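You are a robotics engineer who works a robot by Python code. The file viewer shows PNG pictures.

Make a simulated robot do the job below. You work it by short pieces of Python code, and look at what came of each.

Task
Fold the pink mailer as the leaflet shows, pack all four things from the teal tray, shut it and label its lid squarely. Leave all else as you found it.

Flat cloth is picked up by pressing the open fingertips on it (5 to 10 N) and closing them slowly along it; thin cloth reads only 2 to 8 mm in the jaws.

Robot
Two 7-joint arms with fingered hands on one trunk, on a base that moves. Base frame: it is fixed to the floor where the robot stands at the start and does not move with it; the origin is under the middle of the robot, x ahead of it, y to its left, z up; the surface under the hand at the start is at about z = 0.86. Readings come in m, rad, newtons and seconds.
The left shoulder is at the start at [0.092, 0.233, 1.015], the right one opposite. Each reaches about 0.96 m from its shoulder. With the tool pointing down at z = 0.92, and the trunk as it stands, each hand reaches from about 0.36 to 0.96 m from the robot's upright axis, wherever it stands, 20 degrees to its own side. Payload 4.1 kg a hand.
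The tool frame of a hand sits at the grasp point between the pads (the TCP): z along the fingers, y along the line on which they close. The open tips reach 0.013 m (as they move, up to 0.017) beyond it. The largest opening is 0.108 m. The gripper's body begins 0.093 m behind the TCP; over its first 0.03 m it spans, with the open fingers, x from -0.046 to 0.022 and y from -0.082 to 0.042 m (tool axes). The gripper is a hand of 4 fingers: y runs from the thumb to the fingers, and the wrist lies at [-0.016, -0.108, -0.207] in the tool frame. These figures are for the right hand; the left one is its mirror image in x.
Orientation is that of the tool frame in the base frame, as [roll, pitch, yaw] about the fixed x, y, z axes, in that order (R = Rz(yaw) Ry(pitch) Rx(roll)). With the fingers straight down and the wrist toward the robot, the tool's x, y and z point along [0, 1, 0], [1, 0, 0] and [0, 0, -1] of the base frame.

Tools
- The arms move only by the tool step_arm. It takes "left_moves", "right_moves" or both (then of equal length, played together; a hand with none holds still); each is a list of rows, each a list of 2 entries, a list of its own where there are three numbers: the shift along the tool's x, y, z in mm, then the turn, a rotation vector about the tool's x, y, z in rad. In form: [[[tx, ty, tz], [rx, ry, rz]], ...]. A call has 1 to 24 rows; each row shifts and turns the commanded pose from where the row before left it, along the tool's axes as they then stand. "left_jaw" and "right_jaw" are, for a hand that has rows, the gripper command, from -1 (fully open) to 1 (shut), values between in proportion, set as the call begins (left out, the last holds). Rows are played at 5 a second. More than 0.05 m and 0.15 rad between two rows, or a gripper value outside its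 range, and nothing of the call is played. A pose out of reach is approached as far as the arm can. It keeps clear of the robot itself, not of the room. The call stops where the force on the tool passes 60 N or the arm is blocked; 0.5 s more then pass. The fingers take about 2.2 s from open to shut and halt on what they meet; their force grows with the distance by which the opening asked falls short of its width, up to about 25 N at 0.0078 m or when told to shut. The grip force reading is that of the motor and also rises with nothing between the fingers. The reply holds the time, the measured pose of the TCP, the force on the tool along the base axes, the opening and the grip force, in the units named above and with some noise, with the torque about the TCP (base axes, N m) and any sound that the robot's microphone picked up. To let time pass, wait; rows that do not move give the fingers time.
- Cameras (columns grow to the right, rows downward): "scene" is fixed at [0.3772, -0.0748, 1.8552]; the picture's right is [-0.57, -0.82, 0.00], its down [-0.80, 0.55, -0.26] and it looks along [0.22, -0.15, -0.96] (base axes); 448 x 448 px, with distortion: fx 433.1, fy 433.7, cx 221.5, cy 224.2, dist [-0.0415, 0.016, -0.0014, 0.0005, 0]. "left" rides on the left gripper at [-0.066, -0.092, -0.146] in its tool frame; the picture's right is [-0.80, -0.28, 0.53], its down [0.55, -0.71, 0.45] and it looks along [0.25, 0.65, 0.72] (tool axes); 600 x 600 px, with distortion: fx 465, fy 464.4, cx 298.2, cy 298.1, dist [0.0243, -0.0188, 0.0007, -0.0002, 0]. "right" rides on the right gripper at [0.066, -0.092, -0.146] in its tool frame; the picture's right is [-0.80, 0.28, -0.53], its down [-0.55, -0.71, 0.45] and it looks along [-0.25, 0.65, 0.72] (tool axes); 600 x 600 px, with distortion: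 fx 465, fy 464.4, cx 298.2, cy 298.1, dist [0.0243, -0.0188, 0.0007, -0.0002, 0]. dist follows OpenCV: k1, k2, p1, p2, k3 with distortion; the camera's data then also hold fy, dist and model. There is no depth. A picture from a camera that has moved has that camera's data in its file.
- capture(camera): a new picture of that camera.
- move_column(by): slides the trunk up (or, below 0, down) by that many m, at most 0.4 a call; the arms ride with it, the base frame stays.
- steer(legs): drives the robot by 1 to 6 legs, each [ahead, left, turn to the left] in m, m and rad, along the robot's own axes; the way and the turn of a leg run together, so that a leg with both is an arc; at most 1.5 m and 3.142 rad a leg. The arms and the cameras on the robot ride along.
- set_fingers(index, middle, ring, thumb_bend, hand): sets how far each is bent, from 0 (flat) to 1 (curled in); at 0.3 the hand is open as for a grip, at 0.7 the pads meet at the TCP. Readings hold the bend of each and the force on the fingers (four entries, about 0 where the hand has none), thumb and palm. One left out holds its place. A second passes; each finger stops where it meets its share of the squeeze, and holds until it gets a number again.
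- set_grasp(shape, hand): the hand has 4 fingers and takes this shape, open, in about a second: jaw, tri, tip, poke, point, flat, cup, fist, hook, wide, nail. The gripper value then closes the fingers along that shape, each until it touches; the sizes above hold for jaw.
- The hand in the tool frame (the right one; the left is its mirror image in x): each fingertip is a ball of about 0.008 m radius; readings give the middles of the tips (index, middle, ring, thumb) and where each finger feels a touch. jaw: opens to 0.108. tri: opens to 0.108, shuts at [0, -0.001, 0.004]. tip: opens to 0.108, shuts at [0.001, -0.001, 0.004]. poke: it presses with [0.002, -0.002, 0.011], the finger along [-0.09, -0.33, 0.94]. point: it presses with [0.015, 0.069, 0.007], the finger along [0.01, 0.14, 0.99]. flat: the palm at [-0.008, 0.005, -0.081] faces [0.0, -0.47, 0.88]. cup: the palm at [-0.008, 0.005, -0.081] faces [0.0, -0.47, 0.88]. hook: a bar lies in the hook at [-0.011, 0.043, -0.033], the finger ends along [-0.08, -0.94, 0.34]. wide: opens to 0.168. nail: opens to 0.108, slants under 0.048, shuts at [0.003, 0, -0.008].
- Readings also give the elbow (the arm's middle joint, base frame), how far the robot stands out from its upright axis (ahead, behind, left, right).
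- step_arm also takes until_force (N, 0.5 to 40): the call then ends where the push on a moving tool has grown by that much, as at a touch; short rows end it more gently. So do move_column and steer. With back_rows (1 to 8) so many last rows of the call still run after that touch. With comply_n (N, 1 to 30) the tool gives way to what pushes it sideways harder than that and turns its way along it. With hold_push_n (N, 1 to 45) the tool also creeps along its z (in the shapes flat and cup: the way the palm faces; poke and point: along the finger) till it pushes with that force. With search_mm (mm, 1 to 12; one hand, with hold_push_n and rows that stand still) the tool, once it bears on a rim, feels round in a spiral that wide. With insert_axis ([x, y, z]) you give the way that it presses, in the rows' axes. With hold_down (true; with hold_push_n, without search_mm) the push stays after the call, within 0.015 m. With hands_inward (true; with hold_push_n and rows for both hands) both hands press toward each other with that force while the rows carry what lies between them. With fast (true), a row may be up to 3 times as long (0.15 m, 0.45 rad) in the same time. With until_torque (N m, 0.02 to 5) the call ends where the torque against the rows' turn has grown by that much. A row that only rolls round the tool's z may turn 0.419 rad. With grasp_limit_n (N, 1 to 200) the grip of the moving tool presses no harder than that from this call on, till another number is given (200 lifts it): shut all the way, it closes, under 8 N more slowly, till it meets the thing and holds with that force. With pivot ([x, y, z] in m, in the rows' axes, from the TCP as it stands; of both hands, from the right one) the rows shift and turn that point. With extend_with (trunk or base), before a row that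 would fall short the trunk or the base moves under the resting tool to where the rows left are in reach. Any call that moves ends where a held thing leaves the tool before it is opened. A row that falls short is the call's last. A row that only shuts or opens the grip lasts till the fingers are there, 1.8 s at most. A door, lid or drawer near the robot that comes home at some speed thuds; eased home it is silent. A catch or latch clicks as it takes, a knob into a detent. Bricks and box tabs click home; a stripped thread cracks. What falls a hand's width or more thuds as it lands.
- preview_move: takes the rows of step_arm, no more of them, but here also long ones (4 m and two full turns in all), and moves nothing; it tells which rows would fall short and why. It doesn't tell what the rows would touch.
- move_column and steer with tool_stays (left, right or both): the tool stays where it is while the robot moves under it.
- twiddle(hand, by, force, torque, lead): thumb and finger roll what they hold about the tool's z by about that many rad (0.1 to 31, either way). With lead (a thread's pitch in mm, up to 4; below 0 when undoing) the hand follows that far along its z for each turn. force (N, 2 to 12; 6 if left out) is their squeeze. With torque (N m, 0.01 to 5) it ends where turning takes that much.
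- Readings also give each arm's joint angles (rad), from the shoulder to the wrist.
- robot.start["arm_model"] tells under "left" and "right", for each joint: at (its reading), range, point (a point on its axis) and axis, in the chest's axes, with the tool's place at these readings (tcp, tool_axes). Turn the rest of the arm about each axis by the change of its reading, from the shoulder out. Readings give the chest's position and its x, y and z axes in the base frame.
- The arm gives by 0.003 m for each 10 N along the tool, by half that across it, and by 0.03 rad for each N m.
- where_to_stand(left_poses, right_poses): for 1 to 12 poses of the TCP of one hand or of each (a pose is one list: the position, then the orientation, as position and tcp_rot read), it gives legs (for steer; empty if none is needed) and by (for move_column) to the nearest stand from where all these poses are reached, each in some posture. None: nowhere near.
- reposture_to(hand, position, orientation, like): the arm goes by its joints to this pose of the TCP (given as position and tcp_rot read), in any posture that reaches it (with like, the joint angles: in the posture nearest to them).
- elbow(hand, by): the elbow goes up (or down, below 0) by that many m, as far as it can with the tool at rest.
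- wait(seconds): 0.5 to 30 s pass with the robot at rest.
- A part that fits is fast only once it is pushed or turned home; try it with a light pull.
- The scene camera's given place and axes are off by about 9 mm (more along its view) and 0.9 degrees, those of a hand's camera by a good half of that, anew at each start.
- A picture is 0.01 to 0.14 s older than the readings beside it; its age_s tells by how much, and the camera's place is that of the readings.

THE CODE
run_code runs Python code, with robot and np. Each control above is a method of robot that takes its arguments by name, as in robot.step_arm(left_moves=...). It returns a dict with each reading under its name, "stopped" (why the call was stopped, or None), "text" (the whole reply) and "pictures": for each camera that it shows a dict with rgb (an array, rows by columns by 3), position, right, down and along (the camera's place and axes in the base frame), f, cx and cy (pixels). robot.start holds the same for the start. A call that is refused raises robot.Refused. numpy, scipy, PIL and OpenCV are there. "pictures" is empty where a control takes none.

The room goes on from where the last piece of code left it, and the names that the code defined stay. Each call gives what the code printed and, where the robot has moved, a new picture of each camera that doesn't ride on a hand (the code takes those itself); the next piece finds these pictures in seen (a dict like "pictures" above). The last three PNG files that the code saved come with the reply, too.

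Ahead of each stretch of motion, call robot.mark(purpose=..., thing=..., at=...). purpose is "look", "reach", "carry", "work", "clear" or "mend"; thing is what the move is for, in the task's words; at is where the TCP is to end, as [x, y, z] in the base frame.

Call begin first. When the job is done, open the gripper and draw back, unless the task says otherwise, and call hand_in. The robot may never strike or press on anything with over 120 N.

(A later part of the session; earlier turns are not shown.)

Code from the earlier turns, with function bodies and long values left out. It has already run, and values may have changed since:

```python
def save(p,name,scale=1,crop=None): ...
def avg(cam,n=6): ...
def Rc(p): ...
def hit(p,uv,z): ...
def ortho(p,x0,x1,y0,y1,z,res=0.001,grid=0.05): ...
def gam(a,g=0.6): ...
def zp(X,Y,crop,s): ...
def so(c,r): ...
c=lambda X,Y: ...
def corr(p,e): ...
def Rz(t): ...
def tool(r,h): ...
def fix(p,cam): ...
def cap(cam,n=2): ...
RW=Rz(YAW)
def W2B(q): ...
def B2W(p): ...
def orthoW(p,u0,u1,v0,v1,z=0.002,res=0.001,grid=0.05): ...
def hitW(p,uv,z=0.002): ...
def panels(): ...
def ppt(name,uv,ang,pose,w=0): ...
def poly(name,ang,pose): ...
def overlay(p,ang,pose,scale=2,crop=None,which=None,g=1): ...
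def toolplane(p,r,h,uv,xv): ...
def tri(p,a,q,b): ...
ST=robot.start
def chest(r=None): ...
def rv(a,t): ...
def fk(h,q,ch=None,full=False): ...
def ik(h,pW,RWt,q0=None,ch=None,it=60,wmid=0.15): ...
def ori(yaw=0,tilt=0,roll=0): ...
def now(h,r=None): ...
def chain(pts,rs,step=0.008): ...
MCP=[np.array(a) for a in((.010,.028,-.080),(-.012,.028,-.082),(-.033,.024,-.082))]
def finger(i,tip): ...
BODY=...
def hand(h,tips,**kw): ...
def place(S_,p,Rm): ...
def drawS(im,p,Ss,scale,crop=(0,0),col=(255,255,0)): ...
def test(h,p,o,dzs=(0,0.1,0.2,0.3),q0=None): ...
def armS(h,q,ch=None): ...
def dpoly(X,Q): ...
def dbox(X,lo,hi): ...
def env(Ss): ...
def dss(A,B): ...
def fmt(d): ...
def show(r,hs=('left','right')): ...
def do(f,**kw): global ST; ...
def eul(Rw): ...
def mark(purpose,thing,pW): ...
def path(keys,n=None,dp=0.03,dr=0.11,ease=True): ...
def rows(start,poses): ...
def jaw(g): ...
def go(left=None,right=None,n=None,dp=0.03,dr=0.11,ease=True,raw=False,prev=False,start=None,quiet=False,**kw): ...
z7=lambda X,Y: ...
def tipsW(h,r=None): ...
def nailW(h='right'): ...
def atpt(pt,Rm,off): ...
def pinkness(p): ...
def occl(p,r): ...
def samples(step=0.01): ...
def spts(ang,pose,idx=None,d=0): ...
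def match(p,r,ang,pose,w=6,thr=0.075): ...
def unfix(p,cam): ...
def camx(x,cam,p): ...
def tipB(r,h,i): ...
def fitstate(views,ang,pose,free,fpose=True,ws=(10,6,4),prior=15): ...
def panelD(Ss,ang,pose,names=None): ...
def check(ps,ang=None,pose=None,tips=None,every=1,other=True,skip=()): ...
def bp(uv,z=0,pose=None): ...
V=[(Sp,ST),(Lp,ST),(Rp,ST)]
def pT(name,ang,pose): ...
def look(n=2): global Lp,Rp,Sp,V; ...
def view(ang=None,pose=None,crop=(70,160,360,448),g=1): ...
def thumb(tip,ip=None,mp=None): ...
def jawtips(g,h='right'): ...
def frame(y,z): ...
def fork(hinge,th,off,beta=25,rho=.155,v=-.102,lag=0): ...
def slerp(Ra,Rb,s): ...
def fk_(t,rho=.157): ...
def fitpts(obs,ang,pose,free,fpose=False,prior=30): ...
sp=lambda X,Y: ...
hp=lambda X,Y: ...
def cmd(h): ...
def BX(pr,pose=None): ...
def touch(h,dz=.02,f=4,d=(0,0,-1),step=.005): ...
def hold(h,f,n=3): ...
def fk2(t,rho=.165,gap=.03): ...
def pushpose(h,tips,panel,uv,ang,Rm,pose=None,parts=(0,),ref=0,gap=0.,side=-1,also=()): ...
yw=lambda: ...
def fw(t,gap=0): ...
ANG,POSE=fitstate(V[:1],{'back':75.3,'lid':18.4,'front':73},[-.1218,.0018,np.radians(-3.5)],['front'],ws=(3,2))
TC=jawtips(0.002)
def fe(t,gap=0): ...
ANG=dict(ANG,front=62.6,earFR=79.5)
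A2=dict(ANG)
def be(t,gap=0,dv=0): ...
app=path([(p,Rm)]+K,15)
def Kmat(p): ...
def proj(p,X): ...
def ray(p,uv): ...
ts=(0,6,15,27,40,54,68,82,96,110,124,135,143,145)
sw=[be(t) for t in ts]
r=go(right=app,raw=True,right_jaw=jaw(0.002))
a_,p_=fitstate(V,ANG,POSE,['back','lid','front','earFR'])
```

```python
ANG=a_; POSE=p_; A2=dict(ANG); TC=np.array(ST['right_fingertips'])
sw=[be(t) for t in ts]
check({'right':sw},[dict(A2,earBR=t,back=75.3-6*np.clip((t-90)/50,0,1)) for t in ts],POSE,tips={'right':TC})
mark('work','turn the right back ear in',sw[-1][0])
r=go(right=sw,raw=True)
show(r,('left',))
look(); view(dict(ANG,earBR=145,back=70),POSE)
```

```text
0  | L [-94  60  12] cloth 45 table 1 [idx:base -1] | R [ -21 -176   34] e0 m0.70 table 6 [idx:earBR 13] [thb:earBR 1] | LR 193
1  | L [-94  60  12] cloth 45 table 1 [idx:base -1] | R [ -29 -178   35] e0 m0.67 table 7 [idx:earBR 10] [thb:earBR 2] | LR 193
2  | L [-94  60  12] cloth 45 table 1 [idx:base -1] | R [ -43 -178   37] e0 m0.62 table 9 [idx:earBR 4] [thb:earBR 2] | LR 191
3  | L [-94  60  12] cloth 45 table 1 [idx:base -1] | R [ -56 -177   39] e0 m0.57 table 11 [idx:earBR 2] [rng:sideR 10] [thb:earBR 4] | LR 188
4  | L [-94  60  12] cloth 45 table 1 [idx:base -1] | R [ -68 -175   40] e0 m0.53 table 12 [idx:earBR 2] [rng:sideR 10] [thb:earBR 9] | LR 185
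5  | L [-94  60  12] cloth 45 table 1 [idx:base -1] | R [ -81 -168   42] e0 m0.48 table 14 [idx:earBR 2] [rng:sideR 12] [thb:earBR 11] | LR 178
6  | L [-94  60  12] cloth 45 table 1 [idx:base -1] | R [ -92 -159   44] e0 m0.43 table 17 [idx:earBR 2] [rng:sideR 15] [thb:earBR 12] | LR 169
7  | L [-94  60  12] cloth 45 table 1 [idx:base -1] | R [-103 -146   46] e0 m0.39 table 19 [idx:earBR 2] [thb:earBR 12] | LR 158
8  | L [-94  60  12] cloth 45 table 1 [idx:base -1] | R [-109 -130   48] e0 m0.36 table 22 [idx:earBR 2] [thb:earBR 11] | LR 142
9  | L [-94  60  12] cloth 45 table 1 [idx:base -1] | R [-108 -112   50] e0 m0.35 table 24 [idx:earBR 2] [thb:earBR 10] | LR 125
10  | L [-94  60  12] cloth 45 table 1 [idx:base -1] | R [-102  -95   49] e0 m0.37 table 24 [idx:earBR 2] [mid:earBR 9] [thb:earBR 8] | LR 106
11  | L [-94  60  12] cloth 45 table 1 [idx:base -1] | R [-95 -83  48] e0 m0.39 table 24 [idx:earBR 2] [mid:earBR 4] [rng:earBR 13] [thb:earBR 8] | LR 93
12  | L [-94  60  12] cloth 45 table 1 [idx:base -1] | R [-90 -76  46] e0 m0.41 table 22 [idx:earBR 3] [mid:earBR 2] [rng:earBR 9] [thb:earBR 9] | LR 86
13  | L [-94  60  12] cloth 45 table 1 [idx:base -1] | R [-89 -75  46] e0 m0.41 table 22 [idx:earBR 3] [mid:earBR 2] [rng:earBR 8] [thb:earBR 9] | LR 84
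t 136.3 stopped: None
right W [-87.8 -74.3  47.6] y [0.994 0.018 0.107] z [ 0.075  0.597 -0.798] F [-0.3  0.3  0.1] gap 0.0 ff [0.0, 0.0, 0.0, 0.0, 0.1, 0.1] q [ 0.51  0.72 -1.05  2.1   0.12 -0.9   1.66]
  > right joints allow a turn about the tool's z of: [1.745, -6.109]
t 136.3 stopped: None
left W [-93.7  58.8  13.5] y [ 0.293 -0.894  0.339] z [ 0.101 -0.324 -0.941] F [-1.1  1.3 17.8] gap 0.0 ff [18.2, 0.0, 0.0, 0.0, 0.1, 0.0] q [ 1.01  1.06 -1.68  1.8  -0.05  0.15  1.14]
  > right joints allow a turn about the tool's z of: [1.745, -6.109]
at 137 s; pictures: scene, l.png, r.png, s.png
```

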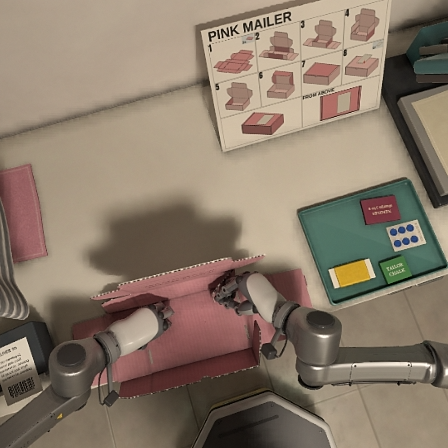

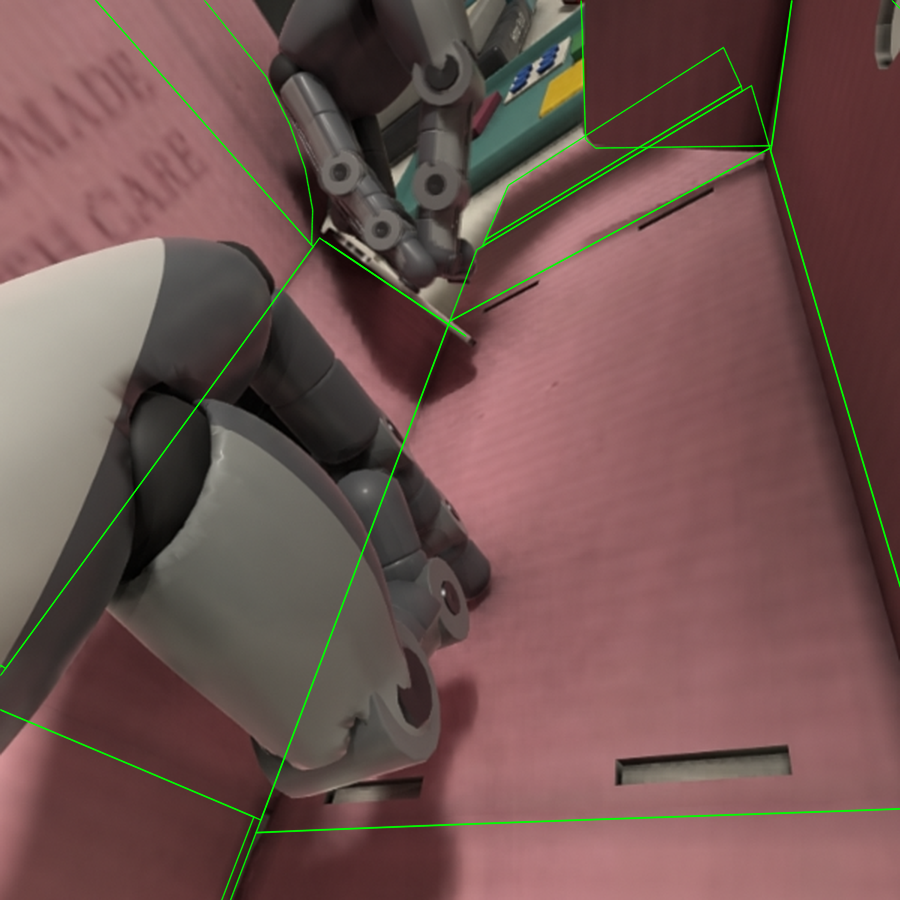

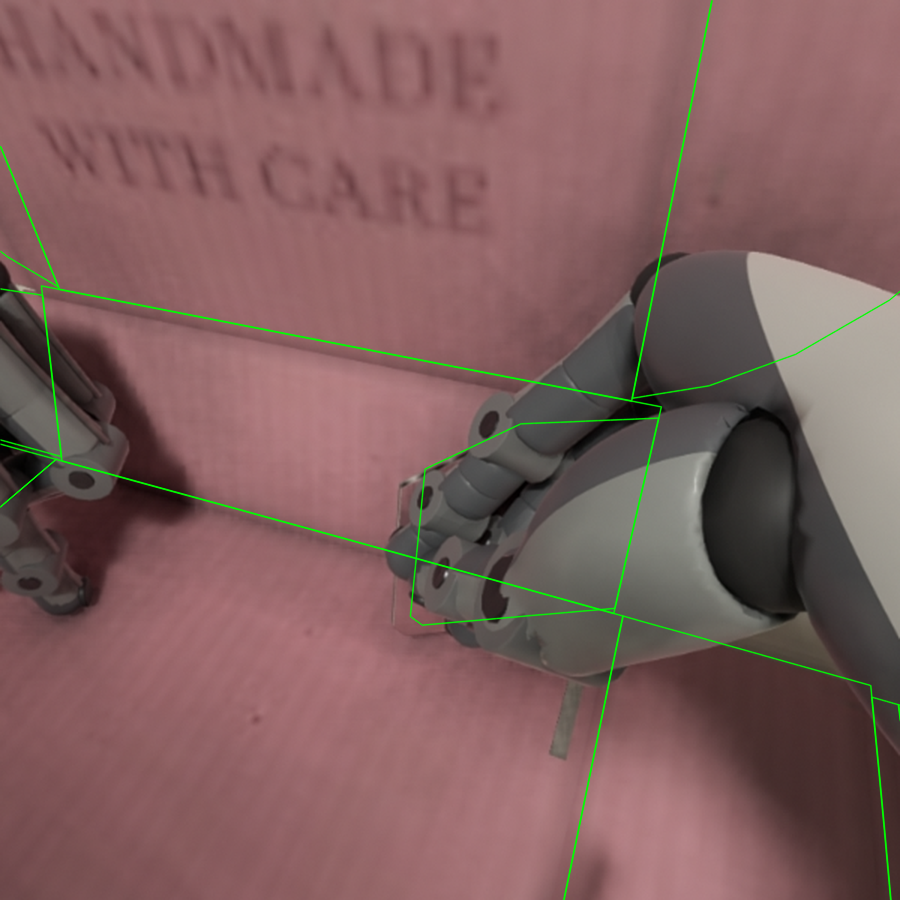

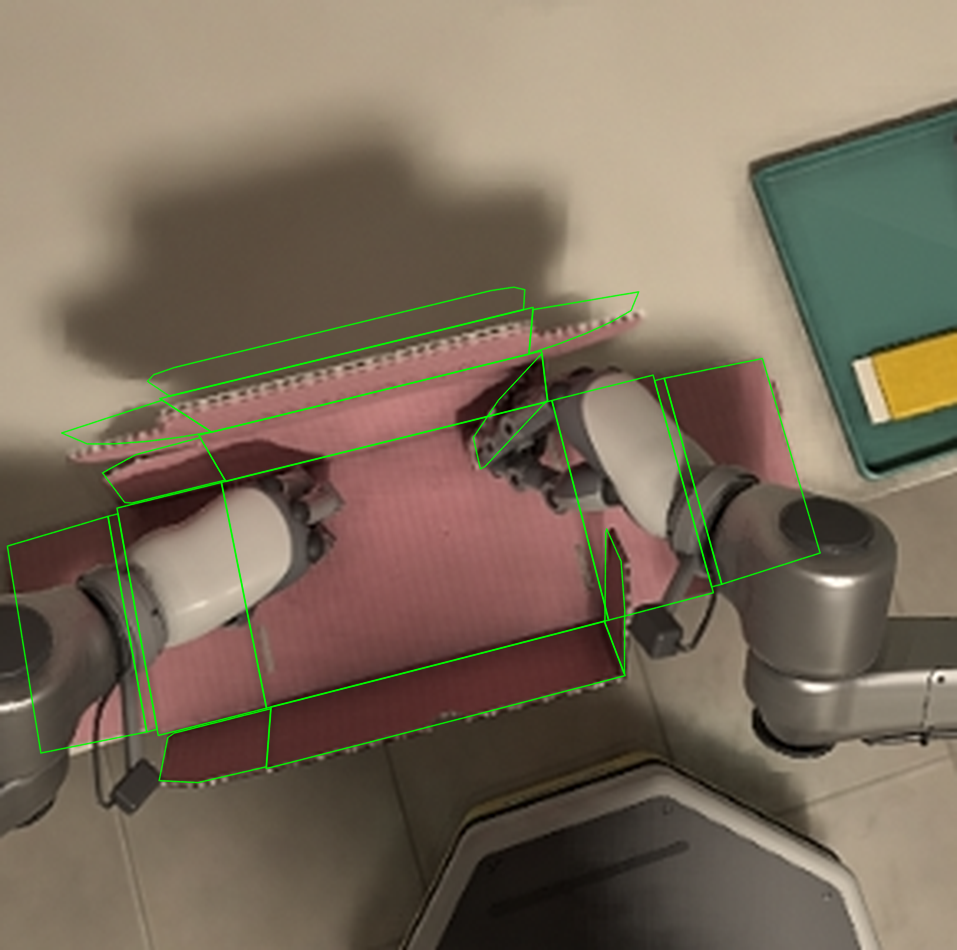

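```python
a_,p_=fitstate(V,dict(ANG,earBR=144),POSE,['back','lid','front','earFR','earBR'])
view(a_,p_)
```

```text
n [229, 29, 4] pose [-120.3    0. ] -3.38 {'back': '53.9±0.6', 'lid': '46.1±0.6', 'front': '62.1±0.5', 'earFR': '78.7±2.7', 'earBR': '142.4±1.2'}
at 137 s; pictures: l.png, r.png, s.png
```

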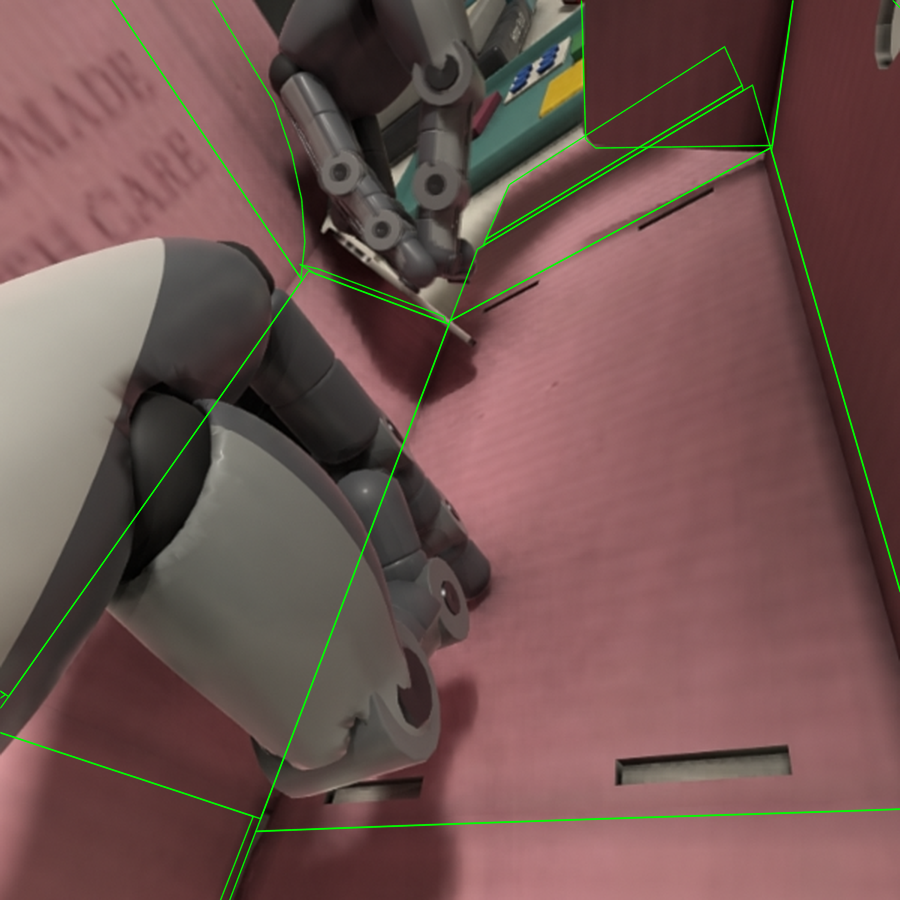

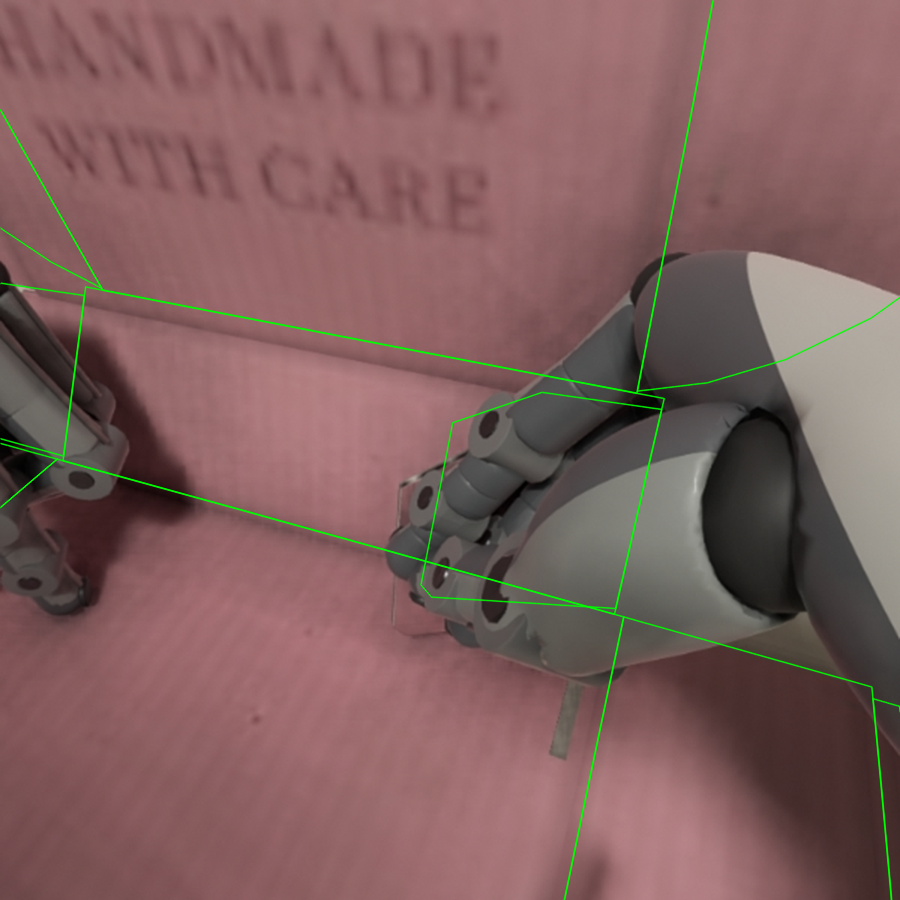

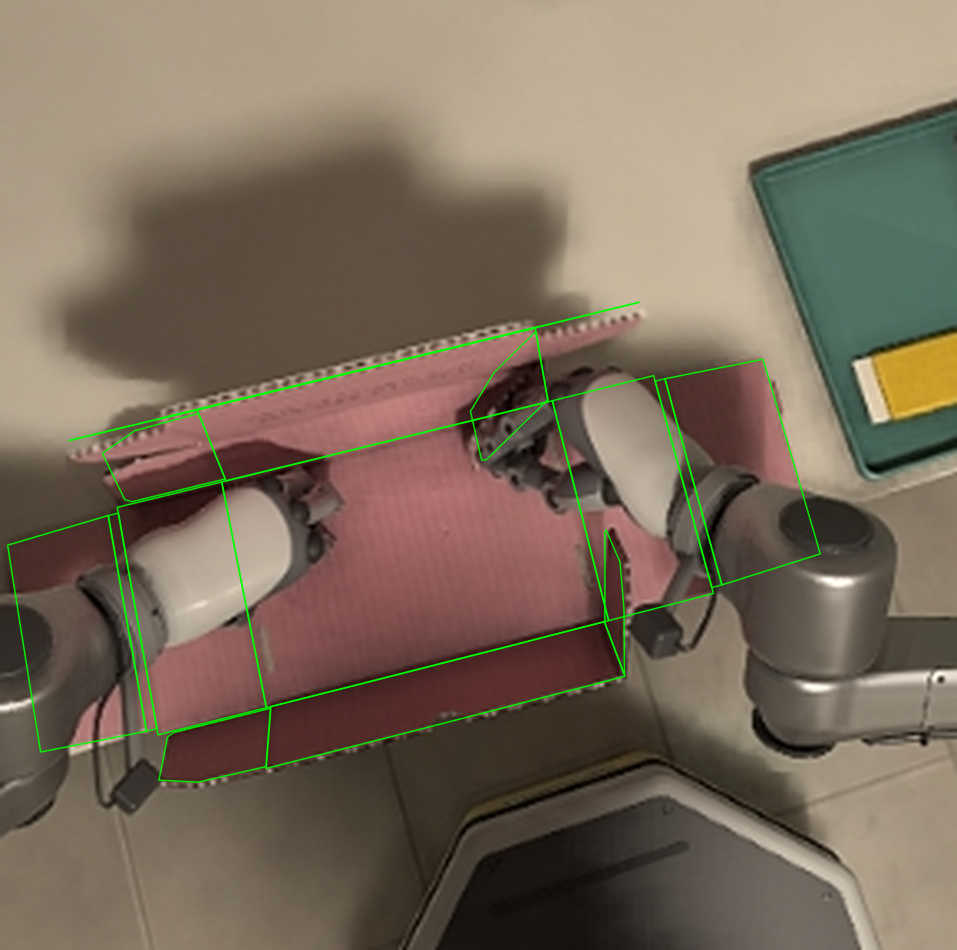

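```python
import time
def simear(th0,mu,kg=0.0,side=90.,first='spine',verbose=False,H=0.073):
    # local: a = inward along box depth from the wall hinge, b = inward from side hinge, z up
    pts=np.array([[.0,.0685],[.02,.0677],[.043,.0668],[.056,.060],[.069,.0537],[.069,.0055],[.065,.002]])
    def X(q):
        th,e=q; up=np.array([-np.cos(th),0,np.sin(th)]); nin=np.array([np.sin(th),0,np.cos(th)])
        d=-np.cos(e)*np.array([0,1.,0])+np.sin(e)*nin
        return np.array([0,.003,0])+pts[:,:1]*d+pts[:,1:]*up
    q=np.radians([th0,90.]); r0=np.radians([th0-11,67.]); k=np.array([.15,.045]); tf=np.array([.029,.0087]); fj=np.array([tf[0],0.]); anch={}
    out=[]; s=np.radians(side); hs=np.array([0,-H*np.cos(s),H*np.sin(s)])
    Xp=X(q); ft=np.zeros((len(pts),3)); locp=None; kn=8000.; kt=8000.
    for ph in np.r_[np.arange(30,178,.5)]:
        p1=min(ph,90) if first=='spine' else (ph/2 if first=='both' else max(ph-90,0))
        a1=s+np.radians(p1); a2=s+np.radians(ph)
        d1=np.array([0,-np.cos(a1),np.sin(a1)]); d2=np.array([0,-np.cos(a2),np.sin(a2)]); n1=np.array([0,np.sin(a1),np.cos(a1)]); n2=np.array([0,np.sin(a2),np.cos(a2)]); hi=hs+.007*d1
        ns=np.array([0,np.sin(s),np.cos(s)]); F2=np.array([[1,0,0],d2,n2])
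        def parts(q_):
            Y=X(q_); l=(Y-hi)@F2.T; pen=np.where((l[:,1]>0)&(l[:,1]<.07)&(l[:,0]>.004),np.maximum(.0015-l[:,2],0),0)
            l1=(Y-hs); pen1=np.where((l1@d1>0)&(l1@d1<.007)&(Y[:,0]>.004),np.maximum(.001-l1@n1,0),0)
            pens=np.where(Y[:,0]>0,np.maximum(.002-Y@ns,0),0); penb=np.maximum(.001-Y[:,2],0)
            return l,pen,pen1,pens,penb
        if locp is None: locp=parts(q)[0]; N=np.zeros(len(pts))
        qp=q.copy()
        for it in range(4):
            def E(q_):
                l,pen,pen1,pens,penb=parts(q_)
                return (.5*k*(q_-r0)**2).sum()-.5*kg*(q_[0]-np.radians(th0))**2+(tf*np.sqrt((q_-qp)**2+1e-8)).sum()+.5*kn*((pen**2).sum()+(pen1**2).sum()+(pens**2).sum()+(penb**2).sum())+mu*(N*np.sqrt(((l-locp)[:,:2]**2).sum(1)+1e-11)).sum()
            from scipy.optimize import minimize
            q=minimize(lambda y:E(qp+y*1e-2)*1e4,(q-qp)*1e2,method='Nelder-Mead',options=dict(xatol=1e-3,fatol=1e-4,initial_simplex=(q-qp)*1e2+np.array([[0,0],[.3,0],[0,.5]]))).x*1e-2+qp
            l,pen,pen1,_,_=parts(q); N=.5*N+.5*kn*(pen+pen1)
        locp=l
        if ph%15==0: out.append('%d:(%.0f,%.0f,%.0fN)'%(ph,np.degrees(q[0]),np.degrees(q[1]),N.sum()))
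    print(th0,mu,first,side,' '.join(out))
t0=time.time()
for th0,kg in((75,.06),(62,0)):
    for mu in(.3,.45):
        simear(th0,mu,kg)
print(time.time()-t0)
```

```text
75 0.3 spine 90.0 30:(75,90,0N) 45:(75,91,1N) 60:(75,94,3N) 75:(75,95,13N) 90:(81,95,7N) 105:(81,95,6N) 120:(81,95,5N) 135:(81,94,4N) 150:(81,93,3N) 165:(82,89,2N)
75 0.45 spine 90.0 30:(75,90,0N) 45:(75,91,2N) 60:(75,93,4N) 75:(76,94,14N) 90:(76,95,30N) 105:(76,95,5N) 120:(76,95,7N) 135:(76,95,11N) 150:(76,95,25N) 165:(76,95,39N)
62 0.3 spine 90.0 30:(62,93,1N) 45:(62,97,1N) 60:(62,102,3N) 75:(62,109,5N) 90:(66,127,13N) 105:(77,153,64N) 120:(80,158,277N) 135:(81,160,490N) 150:(81,160,674N) 165:(61,95,0N)
62 0.45 spine 90.0 30:(62,93,1N) 45:(62,97,2N) 60:(62,102,4N) 75:(63,108,23N) 90:(64,111,137N) 105:(64,112,230N) 120:(65,115,334N) 135:(72,95,24N) 150:(72,95,26N) 165:(72,95,29N)
103.75046825408936
at 137 s; pictures: none, as the robot has not moved
```

```python
look(3)
a_,p_=fitstate(V,dict(ANG,earBR=143,back=74.5,lid=19.2),POSE,['back','lid','front','earFR','earBR'],ws=(4,3),prior=3)
view(a_,p_)
w=do(robot.wait,seconds=0.5) if False else None
print(np.array(ST['right_force'])@RW, ST.get('right_torque'))
print(BODY.round(3)); print(MCP)
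```

```text
n [104, 31, 0] pose [-120.3    0.8] -3.17 {'back': '75.0±0.7', 'lid': '17.4±0.8', 'front': '62.4±0.5', 'earFR': '77.4±2.0', 'earBR': '143.6±1.2'}
[-0.3084  0.3239  0.1   ] None
[[ 0.003  0.022 -0.095  0.02 ]
 [ 0.002  0.012 -0.104  0.021]
 [ 0.001  0.001 -0.112  0.021]
 [ 0.    -0.009 -0.121  0.022]
 [-0.    -0.019 -0.129  0.022]
 [-0.001 -0.029 -0.138  0.023]
 [-0.002 -0.04  -0.146  0.023]
 [-0.003 -0.05  -0.155  0.024]
 [-0.029  0.02  -0.095  0.02 ]
 [-0.029  0.01  -0.104  0.021]
 [-0.028  0.    -0.112  0.021]
 [-0.028 -0.01  -0.121  0.022]
 [-0.027 -0.02  -0.129  0.022]
 [-0.027 -0.03  -0.138  0.023]
 [-0.026 -0.04  -0.146  0.023]
 [-0.026 -0.05  -0.155  0.024]
 [-0.016 -0.06  -0.15   0.036]
 [-0.016 -0.072 -0.164  0.038]
 [-0.016 -0.084 -0.178  0.04 ]
 [-0.016 -0.096 -0.193  0.043]
 [-0.016 -0.108 -0.207  0.045]
 [ 0.07  -0.099 -0.154  0.02 ]
 [ 0.06  -0.099 -0.16   0.018]
 [ 0.05  -0.1   -0.167  0.016]
 [ 0.04  -0.1   -0.174  0.014]
 [ 0.03  -0.1   -0.18   0.012]]
[array([ 0.01 ,  0.028, -0.08 ]), array([-0.012,  0.028, -0.082]), array([-0.033,  0.024, -0.082])]
at 140 s; pictures: l.png, r.png, s.png
```

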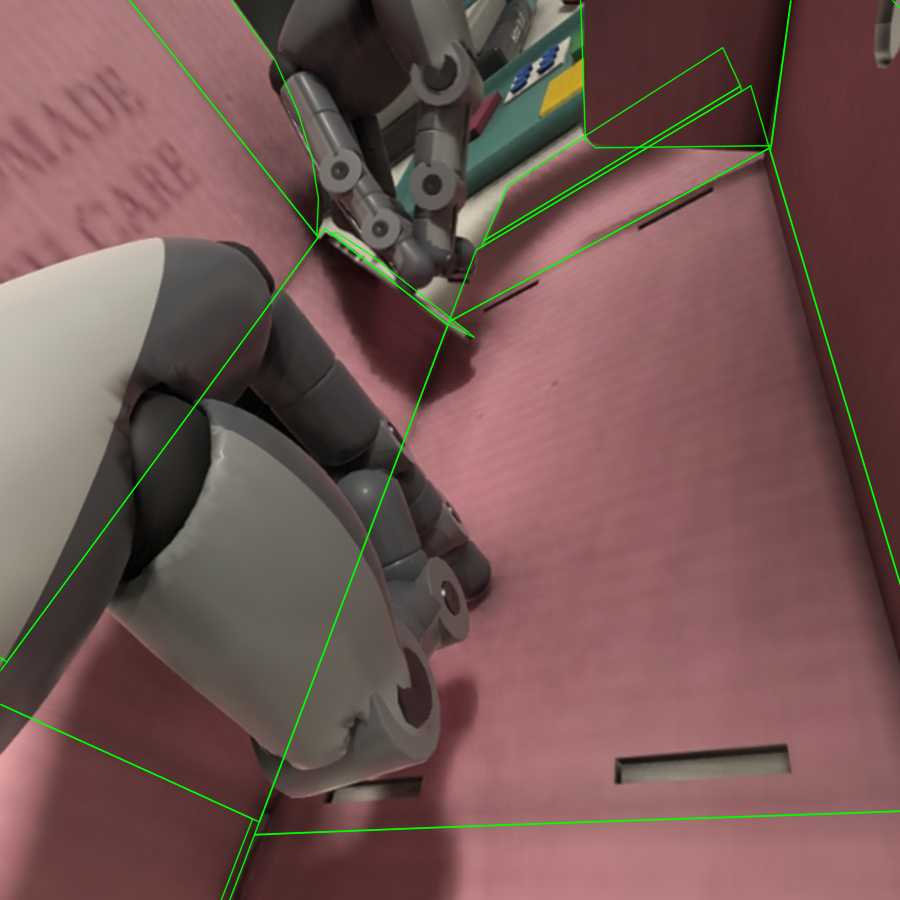

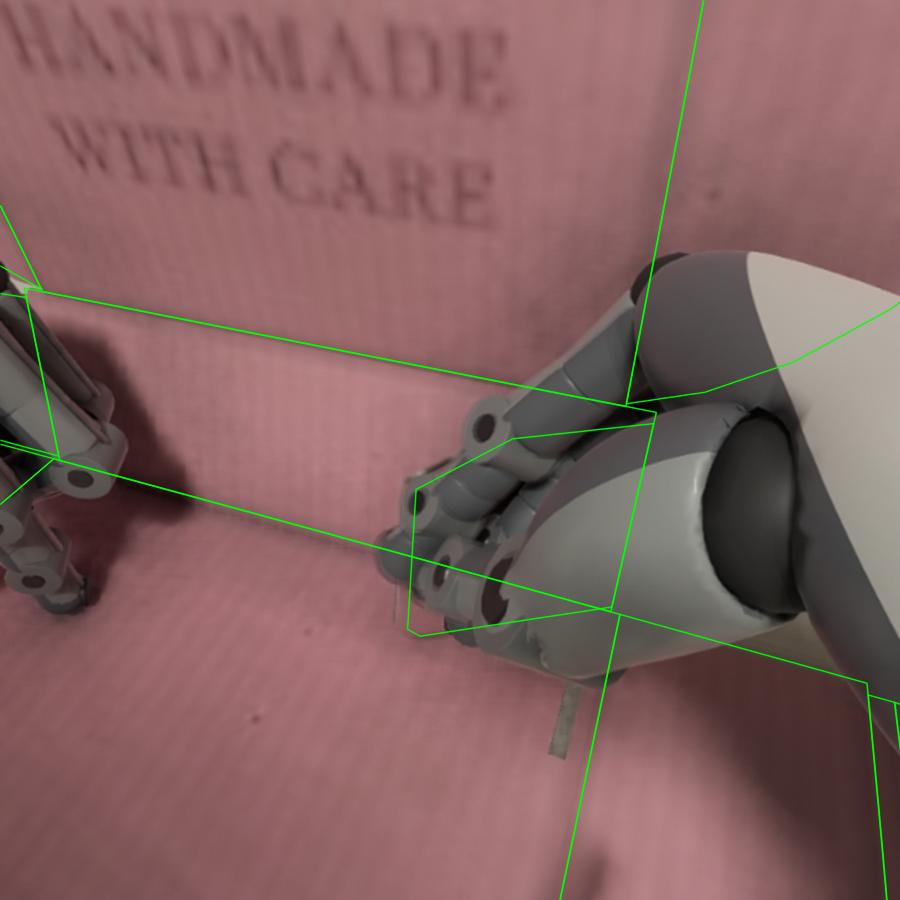

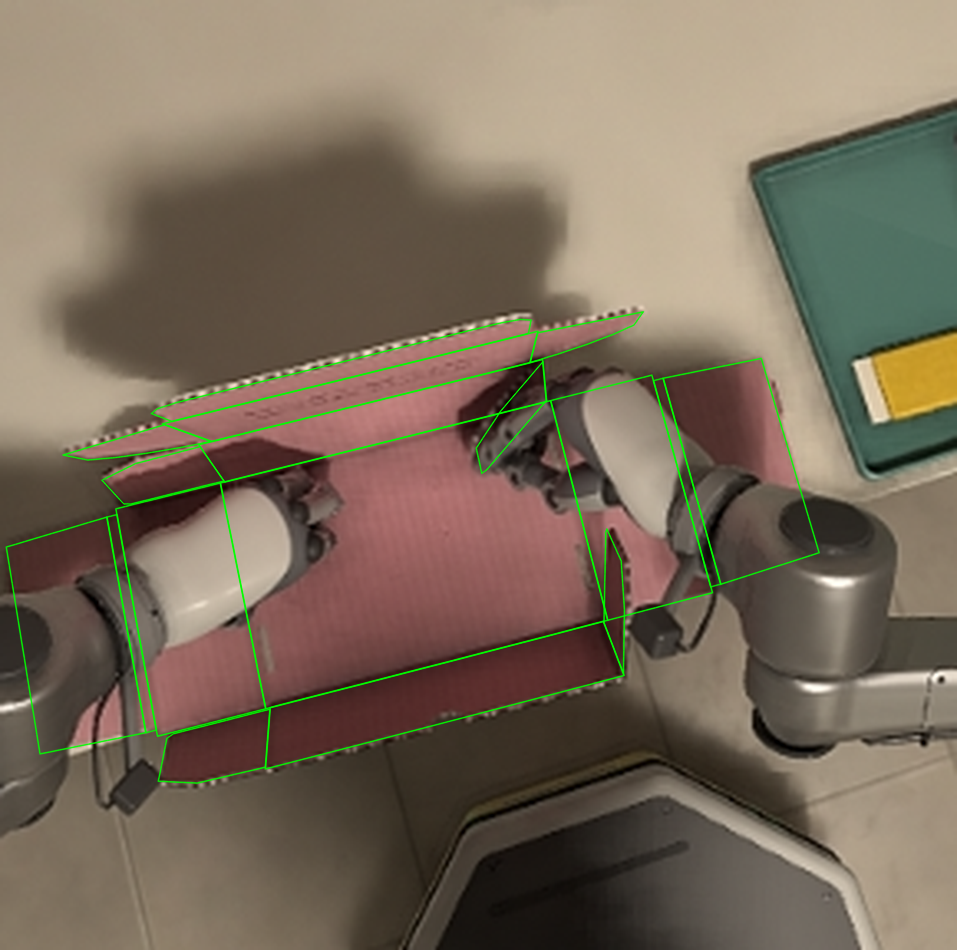

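```python
ANG=dict(a_); POSE=p_; TC=np.array(ST['right_fingertips']); print(TC)
def be2(t,gap=0,hd=None):
    A=dict(ANG,earBR=t)
    return pushpose('right',TC,'earBR',(np.interp(t,[0,60,140],[.116,.108,.104]),np.interp(t,[0,60,100],[-.167,-.172,-.18])),A,ori(np.interp(t,[0,140,155],[12,6,6]) if hd is None else hd,np.interp(t,[0,140],[0,8]),np.interp(t,[0,50,140],[46,46,36])),gap=gap,parts=(0,1,2,3),ref=3)
print(now('right')[0], be2(143.6)[0])
for t in (144,148,152,156):
    print(t,end=' '); check({'right':[be2(t)]},dict(ANG,earBR=t),POSE,tips={'right':TC})
```

```text
[[ 0.0102  0.0053  0.0043]
 [-0.0102 -0.0027  0.001 ]
 [-0.0272  0.0036  0.0006]
 [ 0.0035 -0.0005  0.0013]]
[-0.0878 -0.0743  0.0476] [-0.0951 -0.0778  0.0427]
144 0  | L [-94  59  14] cloth 45 table 2 [idx:base 0] | R [-95 -77  43] e0 m0.41 table 19 [idx:earBR 2] [mid:earBR 7] [rng:earBR 11] [thb:earBR 13] | LR 89
148 0  | L [-94  59  14] cloth 45 table 2 [idx:base 0] | R [-93 -74  42] e0 m0.42 table 18 [idx:earBR 2] [mid:earBR 6] [rng:earBR 9] [thb:earBR 15] | LR 86
152 0  | L [-94  59  14] cloth 45 table 2 [idx:base 0] | R [-90 -71  41] e0 m0.43 table 17 [idx:earBR 2] [mid:earBR 3] [rng:earBR 7] | LR 83
156 0  | L [-94  59  14] cloth 45 table 2 [idx:base 0] | R [-87 -68  41] e0 m0.44 table 17 [idx:earBR 2] [mid:earBR 2] [rng:earBR 5] | LR 80
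at 140 s; pictures: none, as the robot has not moved
```

```python
p,Rm=now('right'); d=be2(155)[0]-be2(144)[0]; print(d)
mark('work','turn the right back ear in',p+d)
r=go(right=[(p+d*.4,Rm),(p+d*.8,Rm),(p+d,Rm)],raw=True,until_force=3)
look(3)
a_,p_=fitstate(V,dict(ANG,earBR=152),POSE,['back','lid','earBR'],ws=(6,4,3),prior=4)
view(a_,p_)
```

```text
[ 0.0073  0.0087 -0.0018]
t 141.8 stopped: None
right W [-80.5 -65.4  46.2] y [0.994 0.016 0.107] z [ 0.076  0.599 -0.797] F [0.6 0.5 0.4] gap 0.0 ff [0.0, 0.0, 0.0, 0.1, 0.0, 0.0] q [ 0.53  0.7  -1.05  2.08  0.13 -0.91  1.66]
  > right joints allow a turn about the tool's z of: [1.745, -6.109]
n [76, 26, 2] pose [-120.    -0.2] -3.21 {'back': '71.9±1.0', 'lid': '24.4±1.7', 'earBR': '155.3±1.2'}
at 143 s; pictures: scene, l.png, r.png, s.png
```

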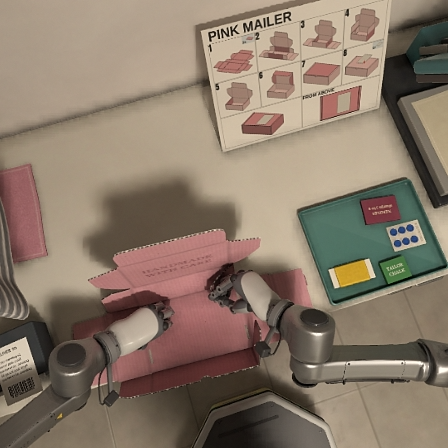

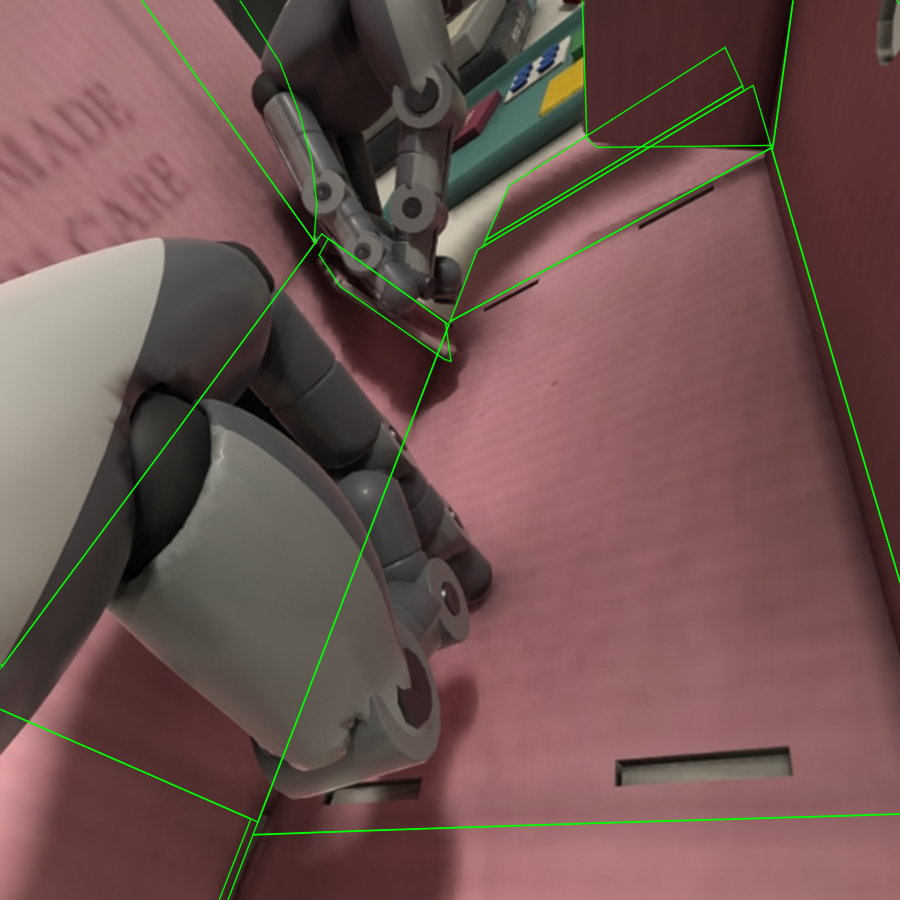

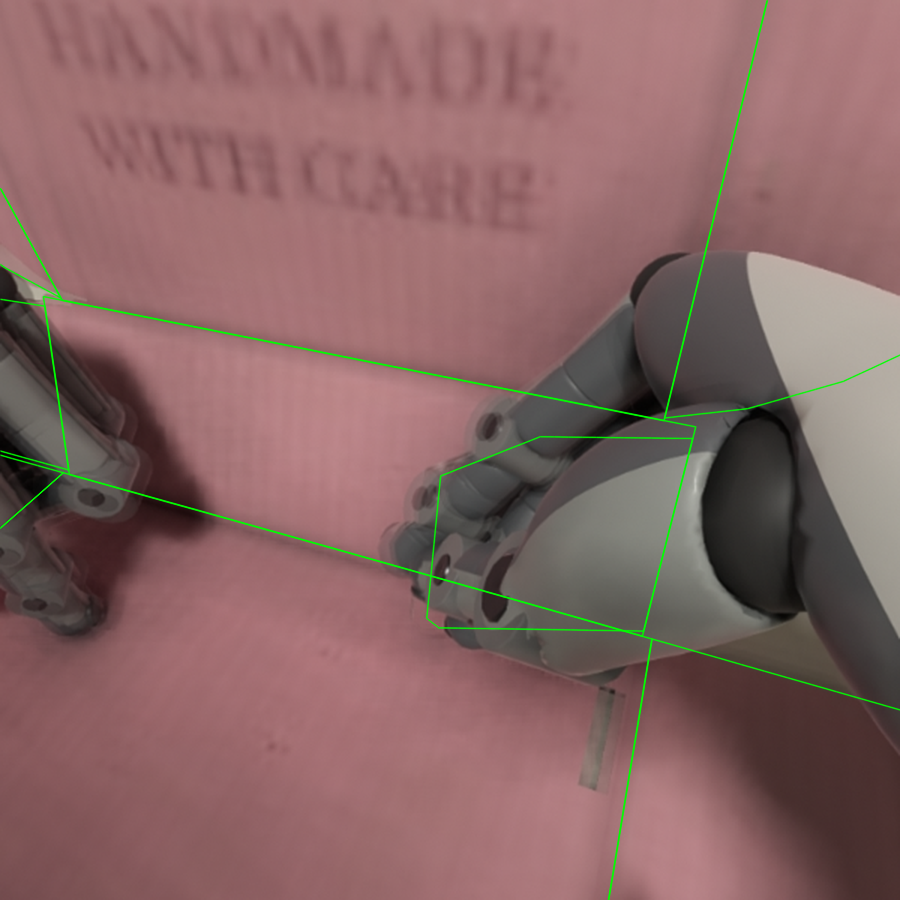

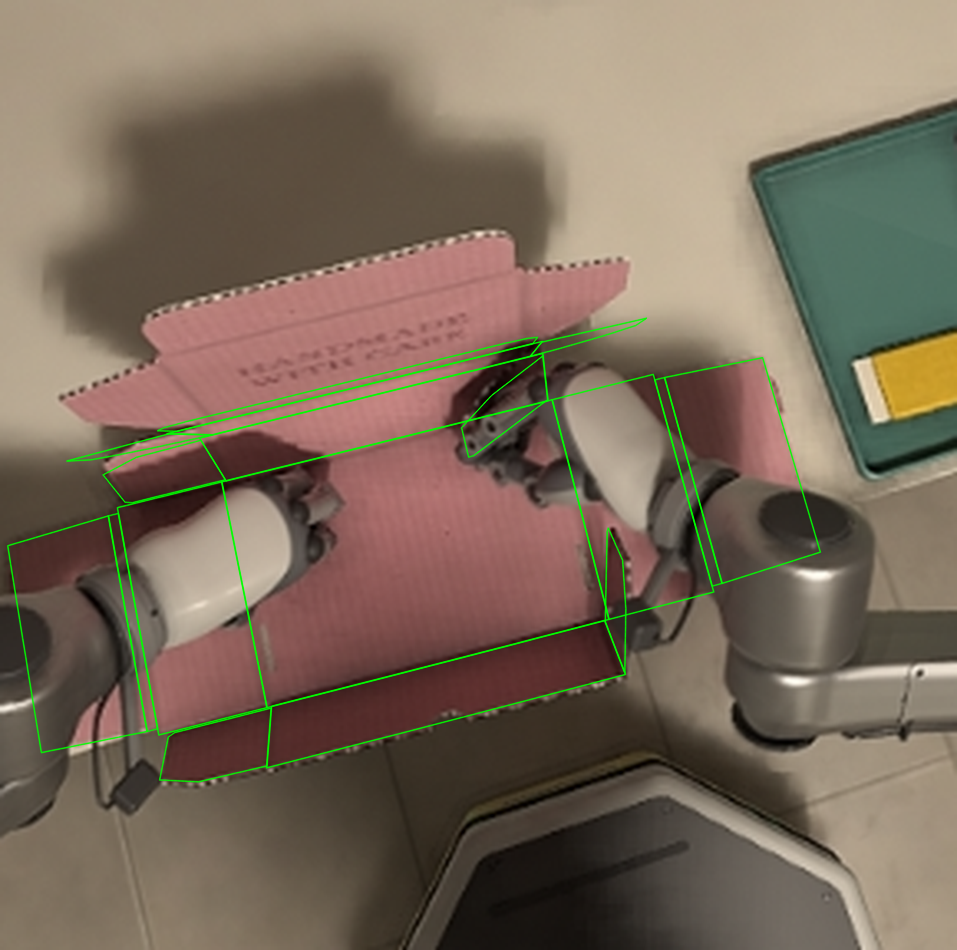

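```python
look(2)
a_,p_=fitstate(V,dict(ANG,earBR=155,back=72,lid=7),POSE,['back','lid','earBR'],ws=(12,6,4,3),prior=6)
view(a_,p_); print(ST['right_fingertips'])
```

```text
n [123, 39, 3] pose [-119.9   -0.1] -3.19 {'back': '63.1±0.6', 'lid': '17.5±0.8', 'earBR': '154.6±6.0'}
[[0.0111, 0.0081, 0.0056], [-0.0107, -0.0027, 0.001], [-0.0272, 0.0036, 0.0006], [0.0032, 0.0041, -0.0001]]
at 146 s; pictures: l.png, r.png, s.png
```

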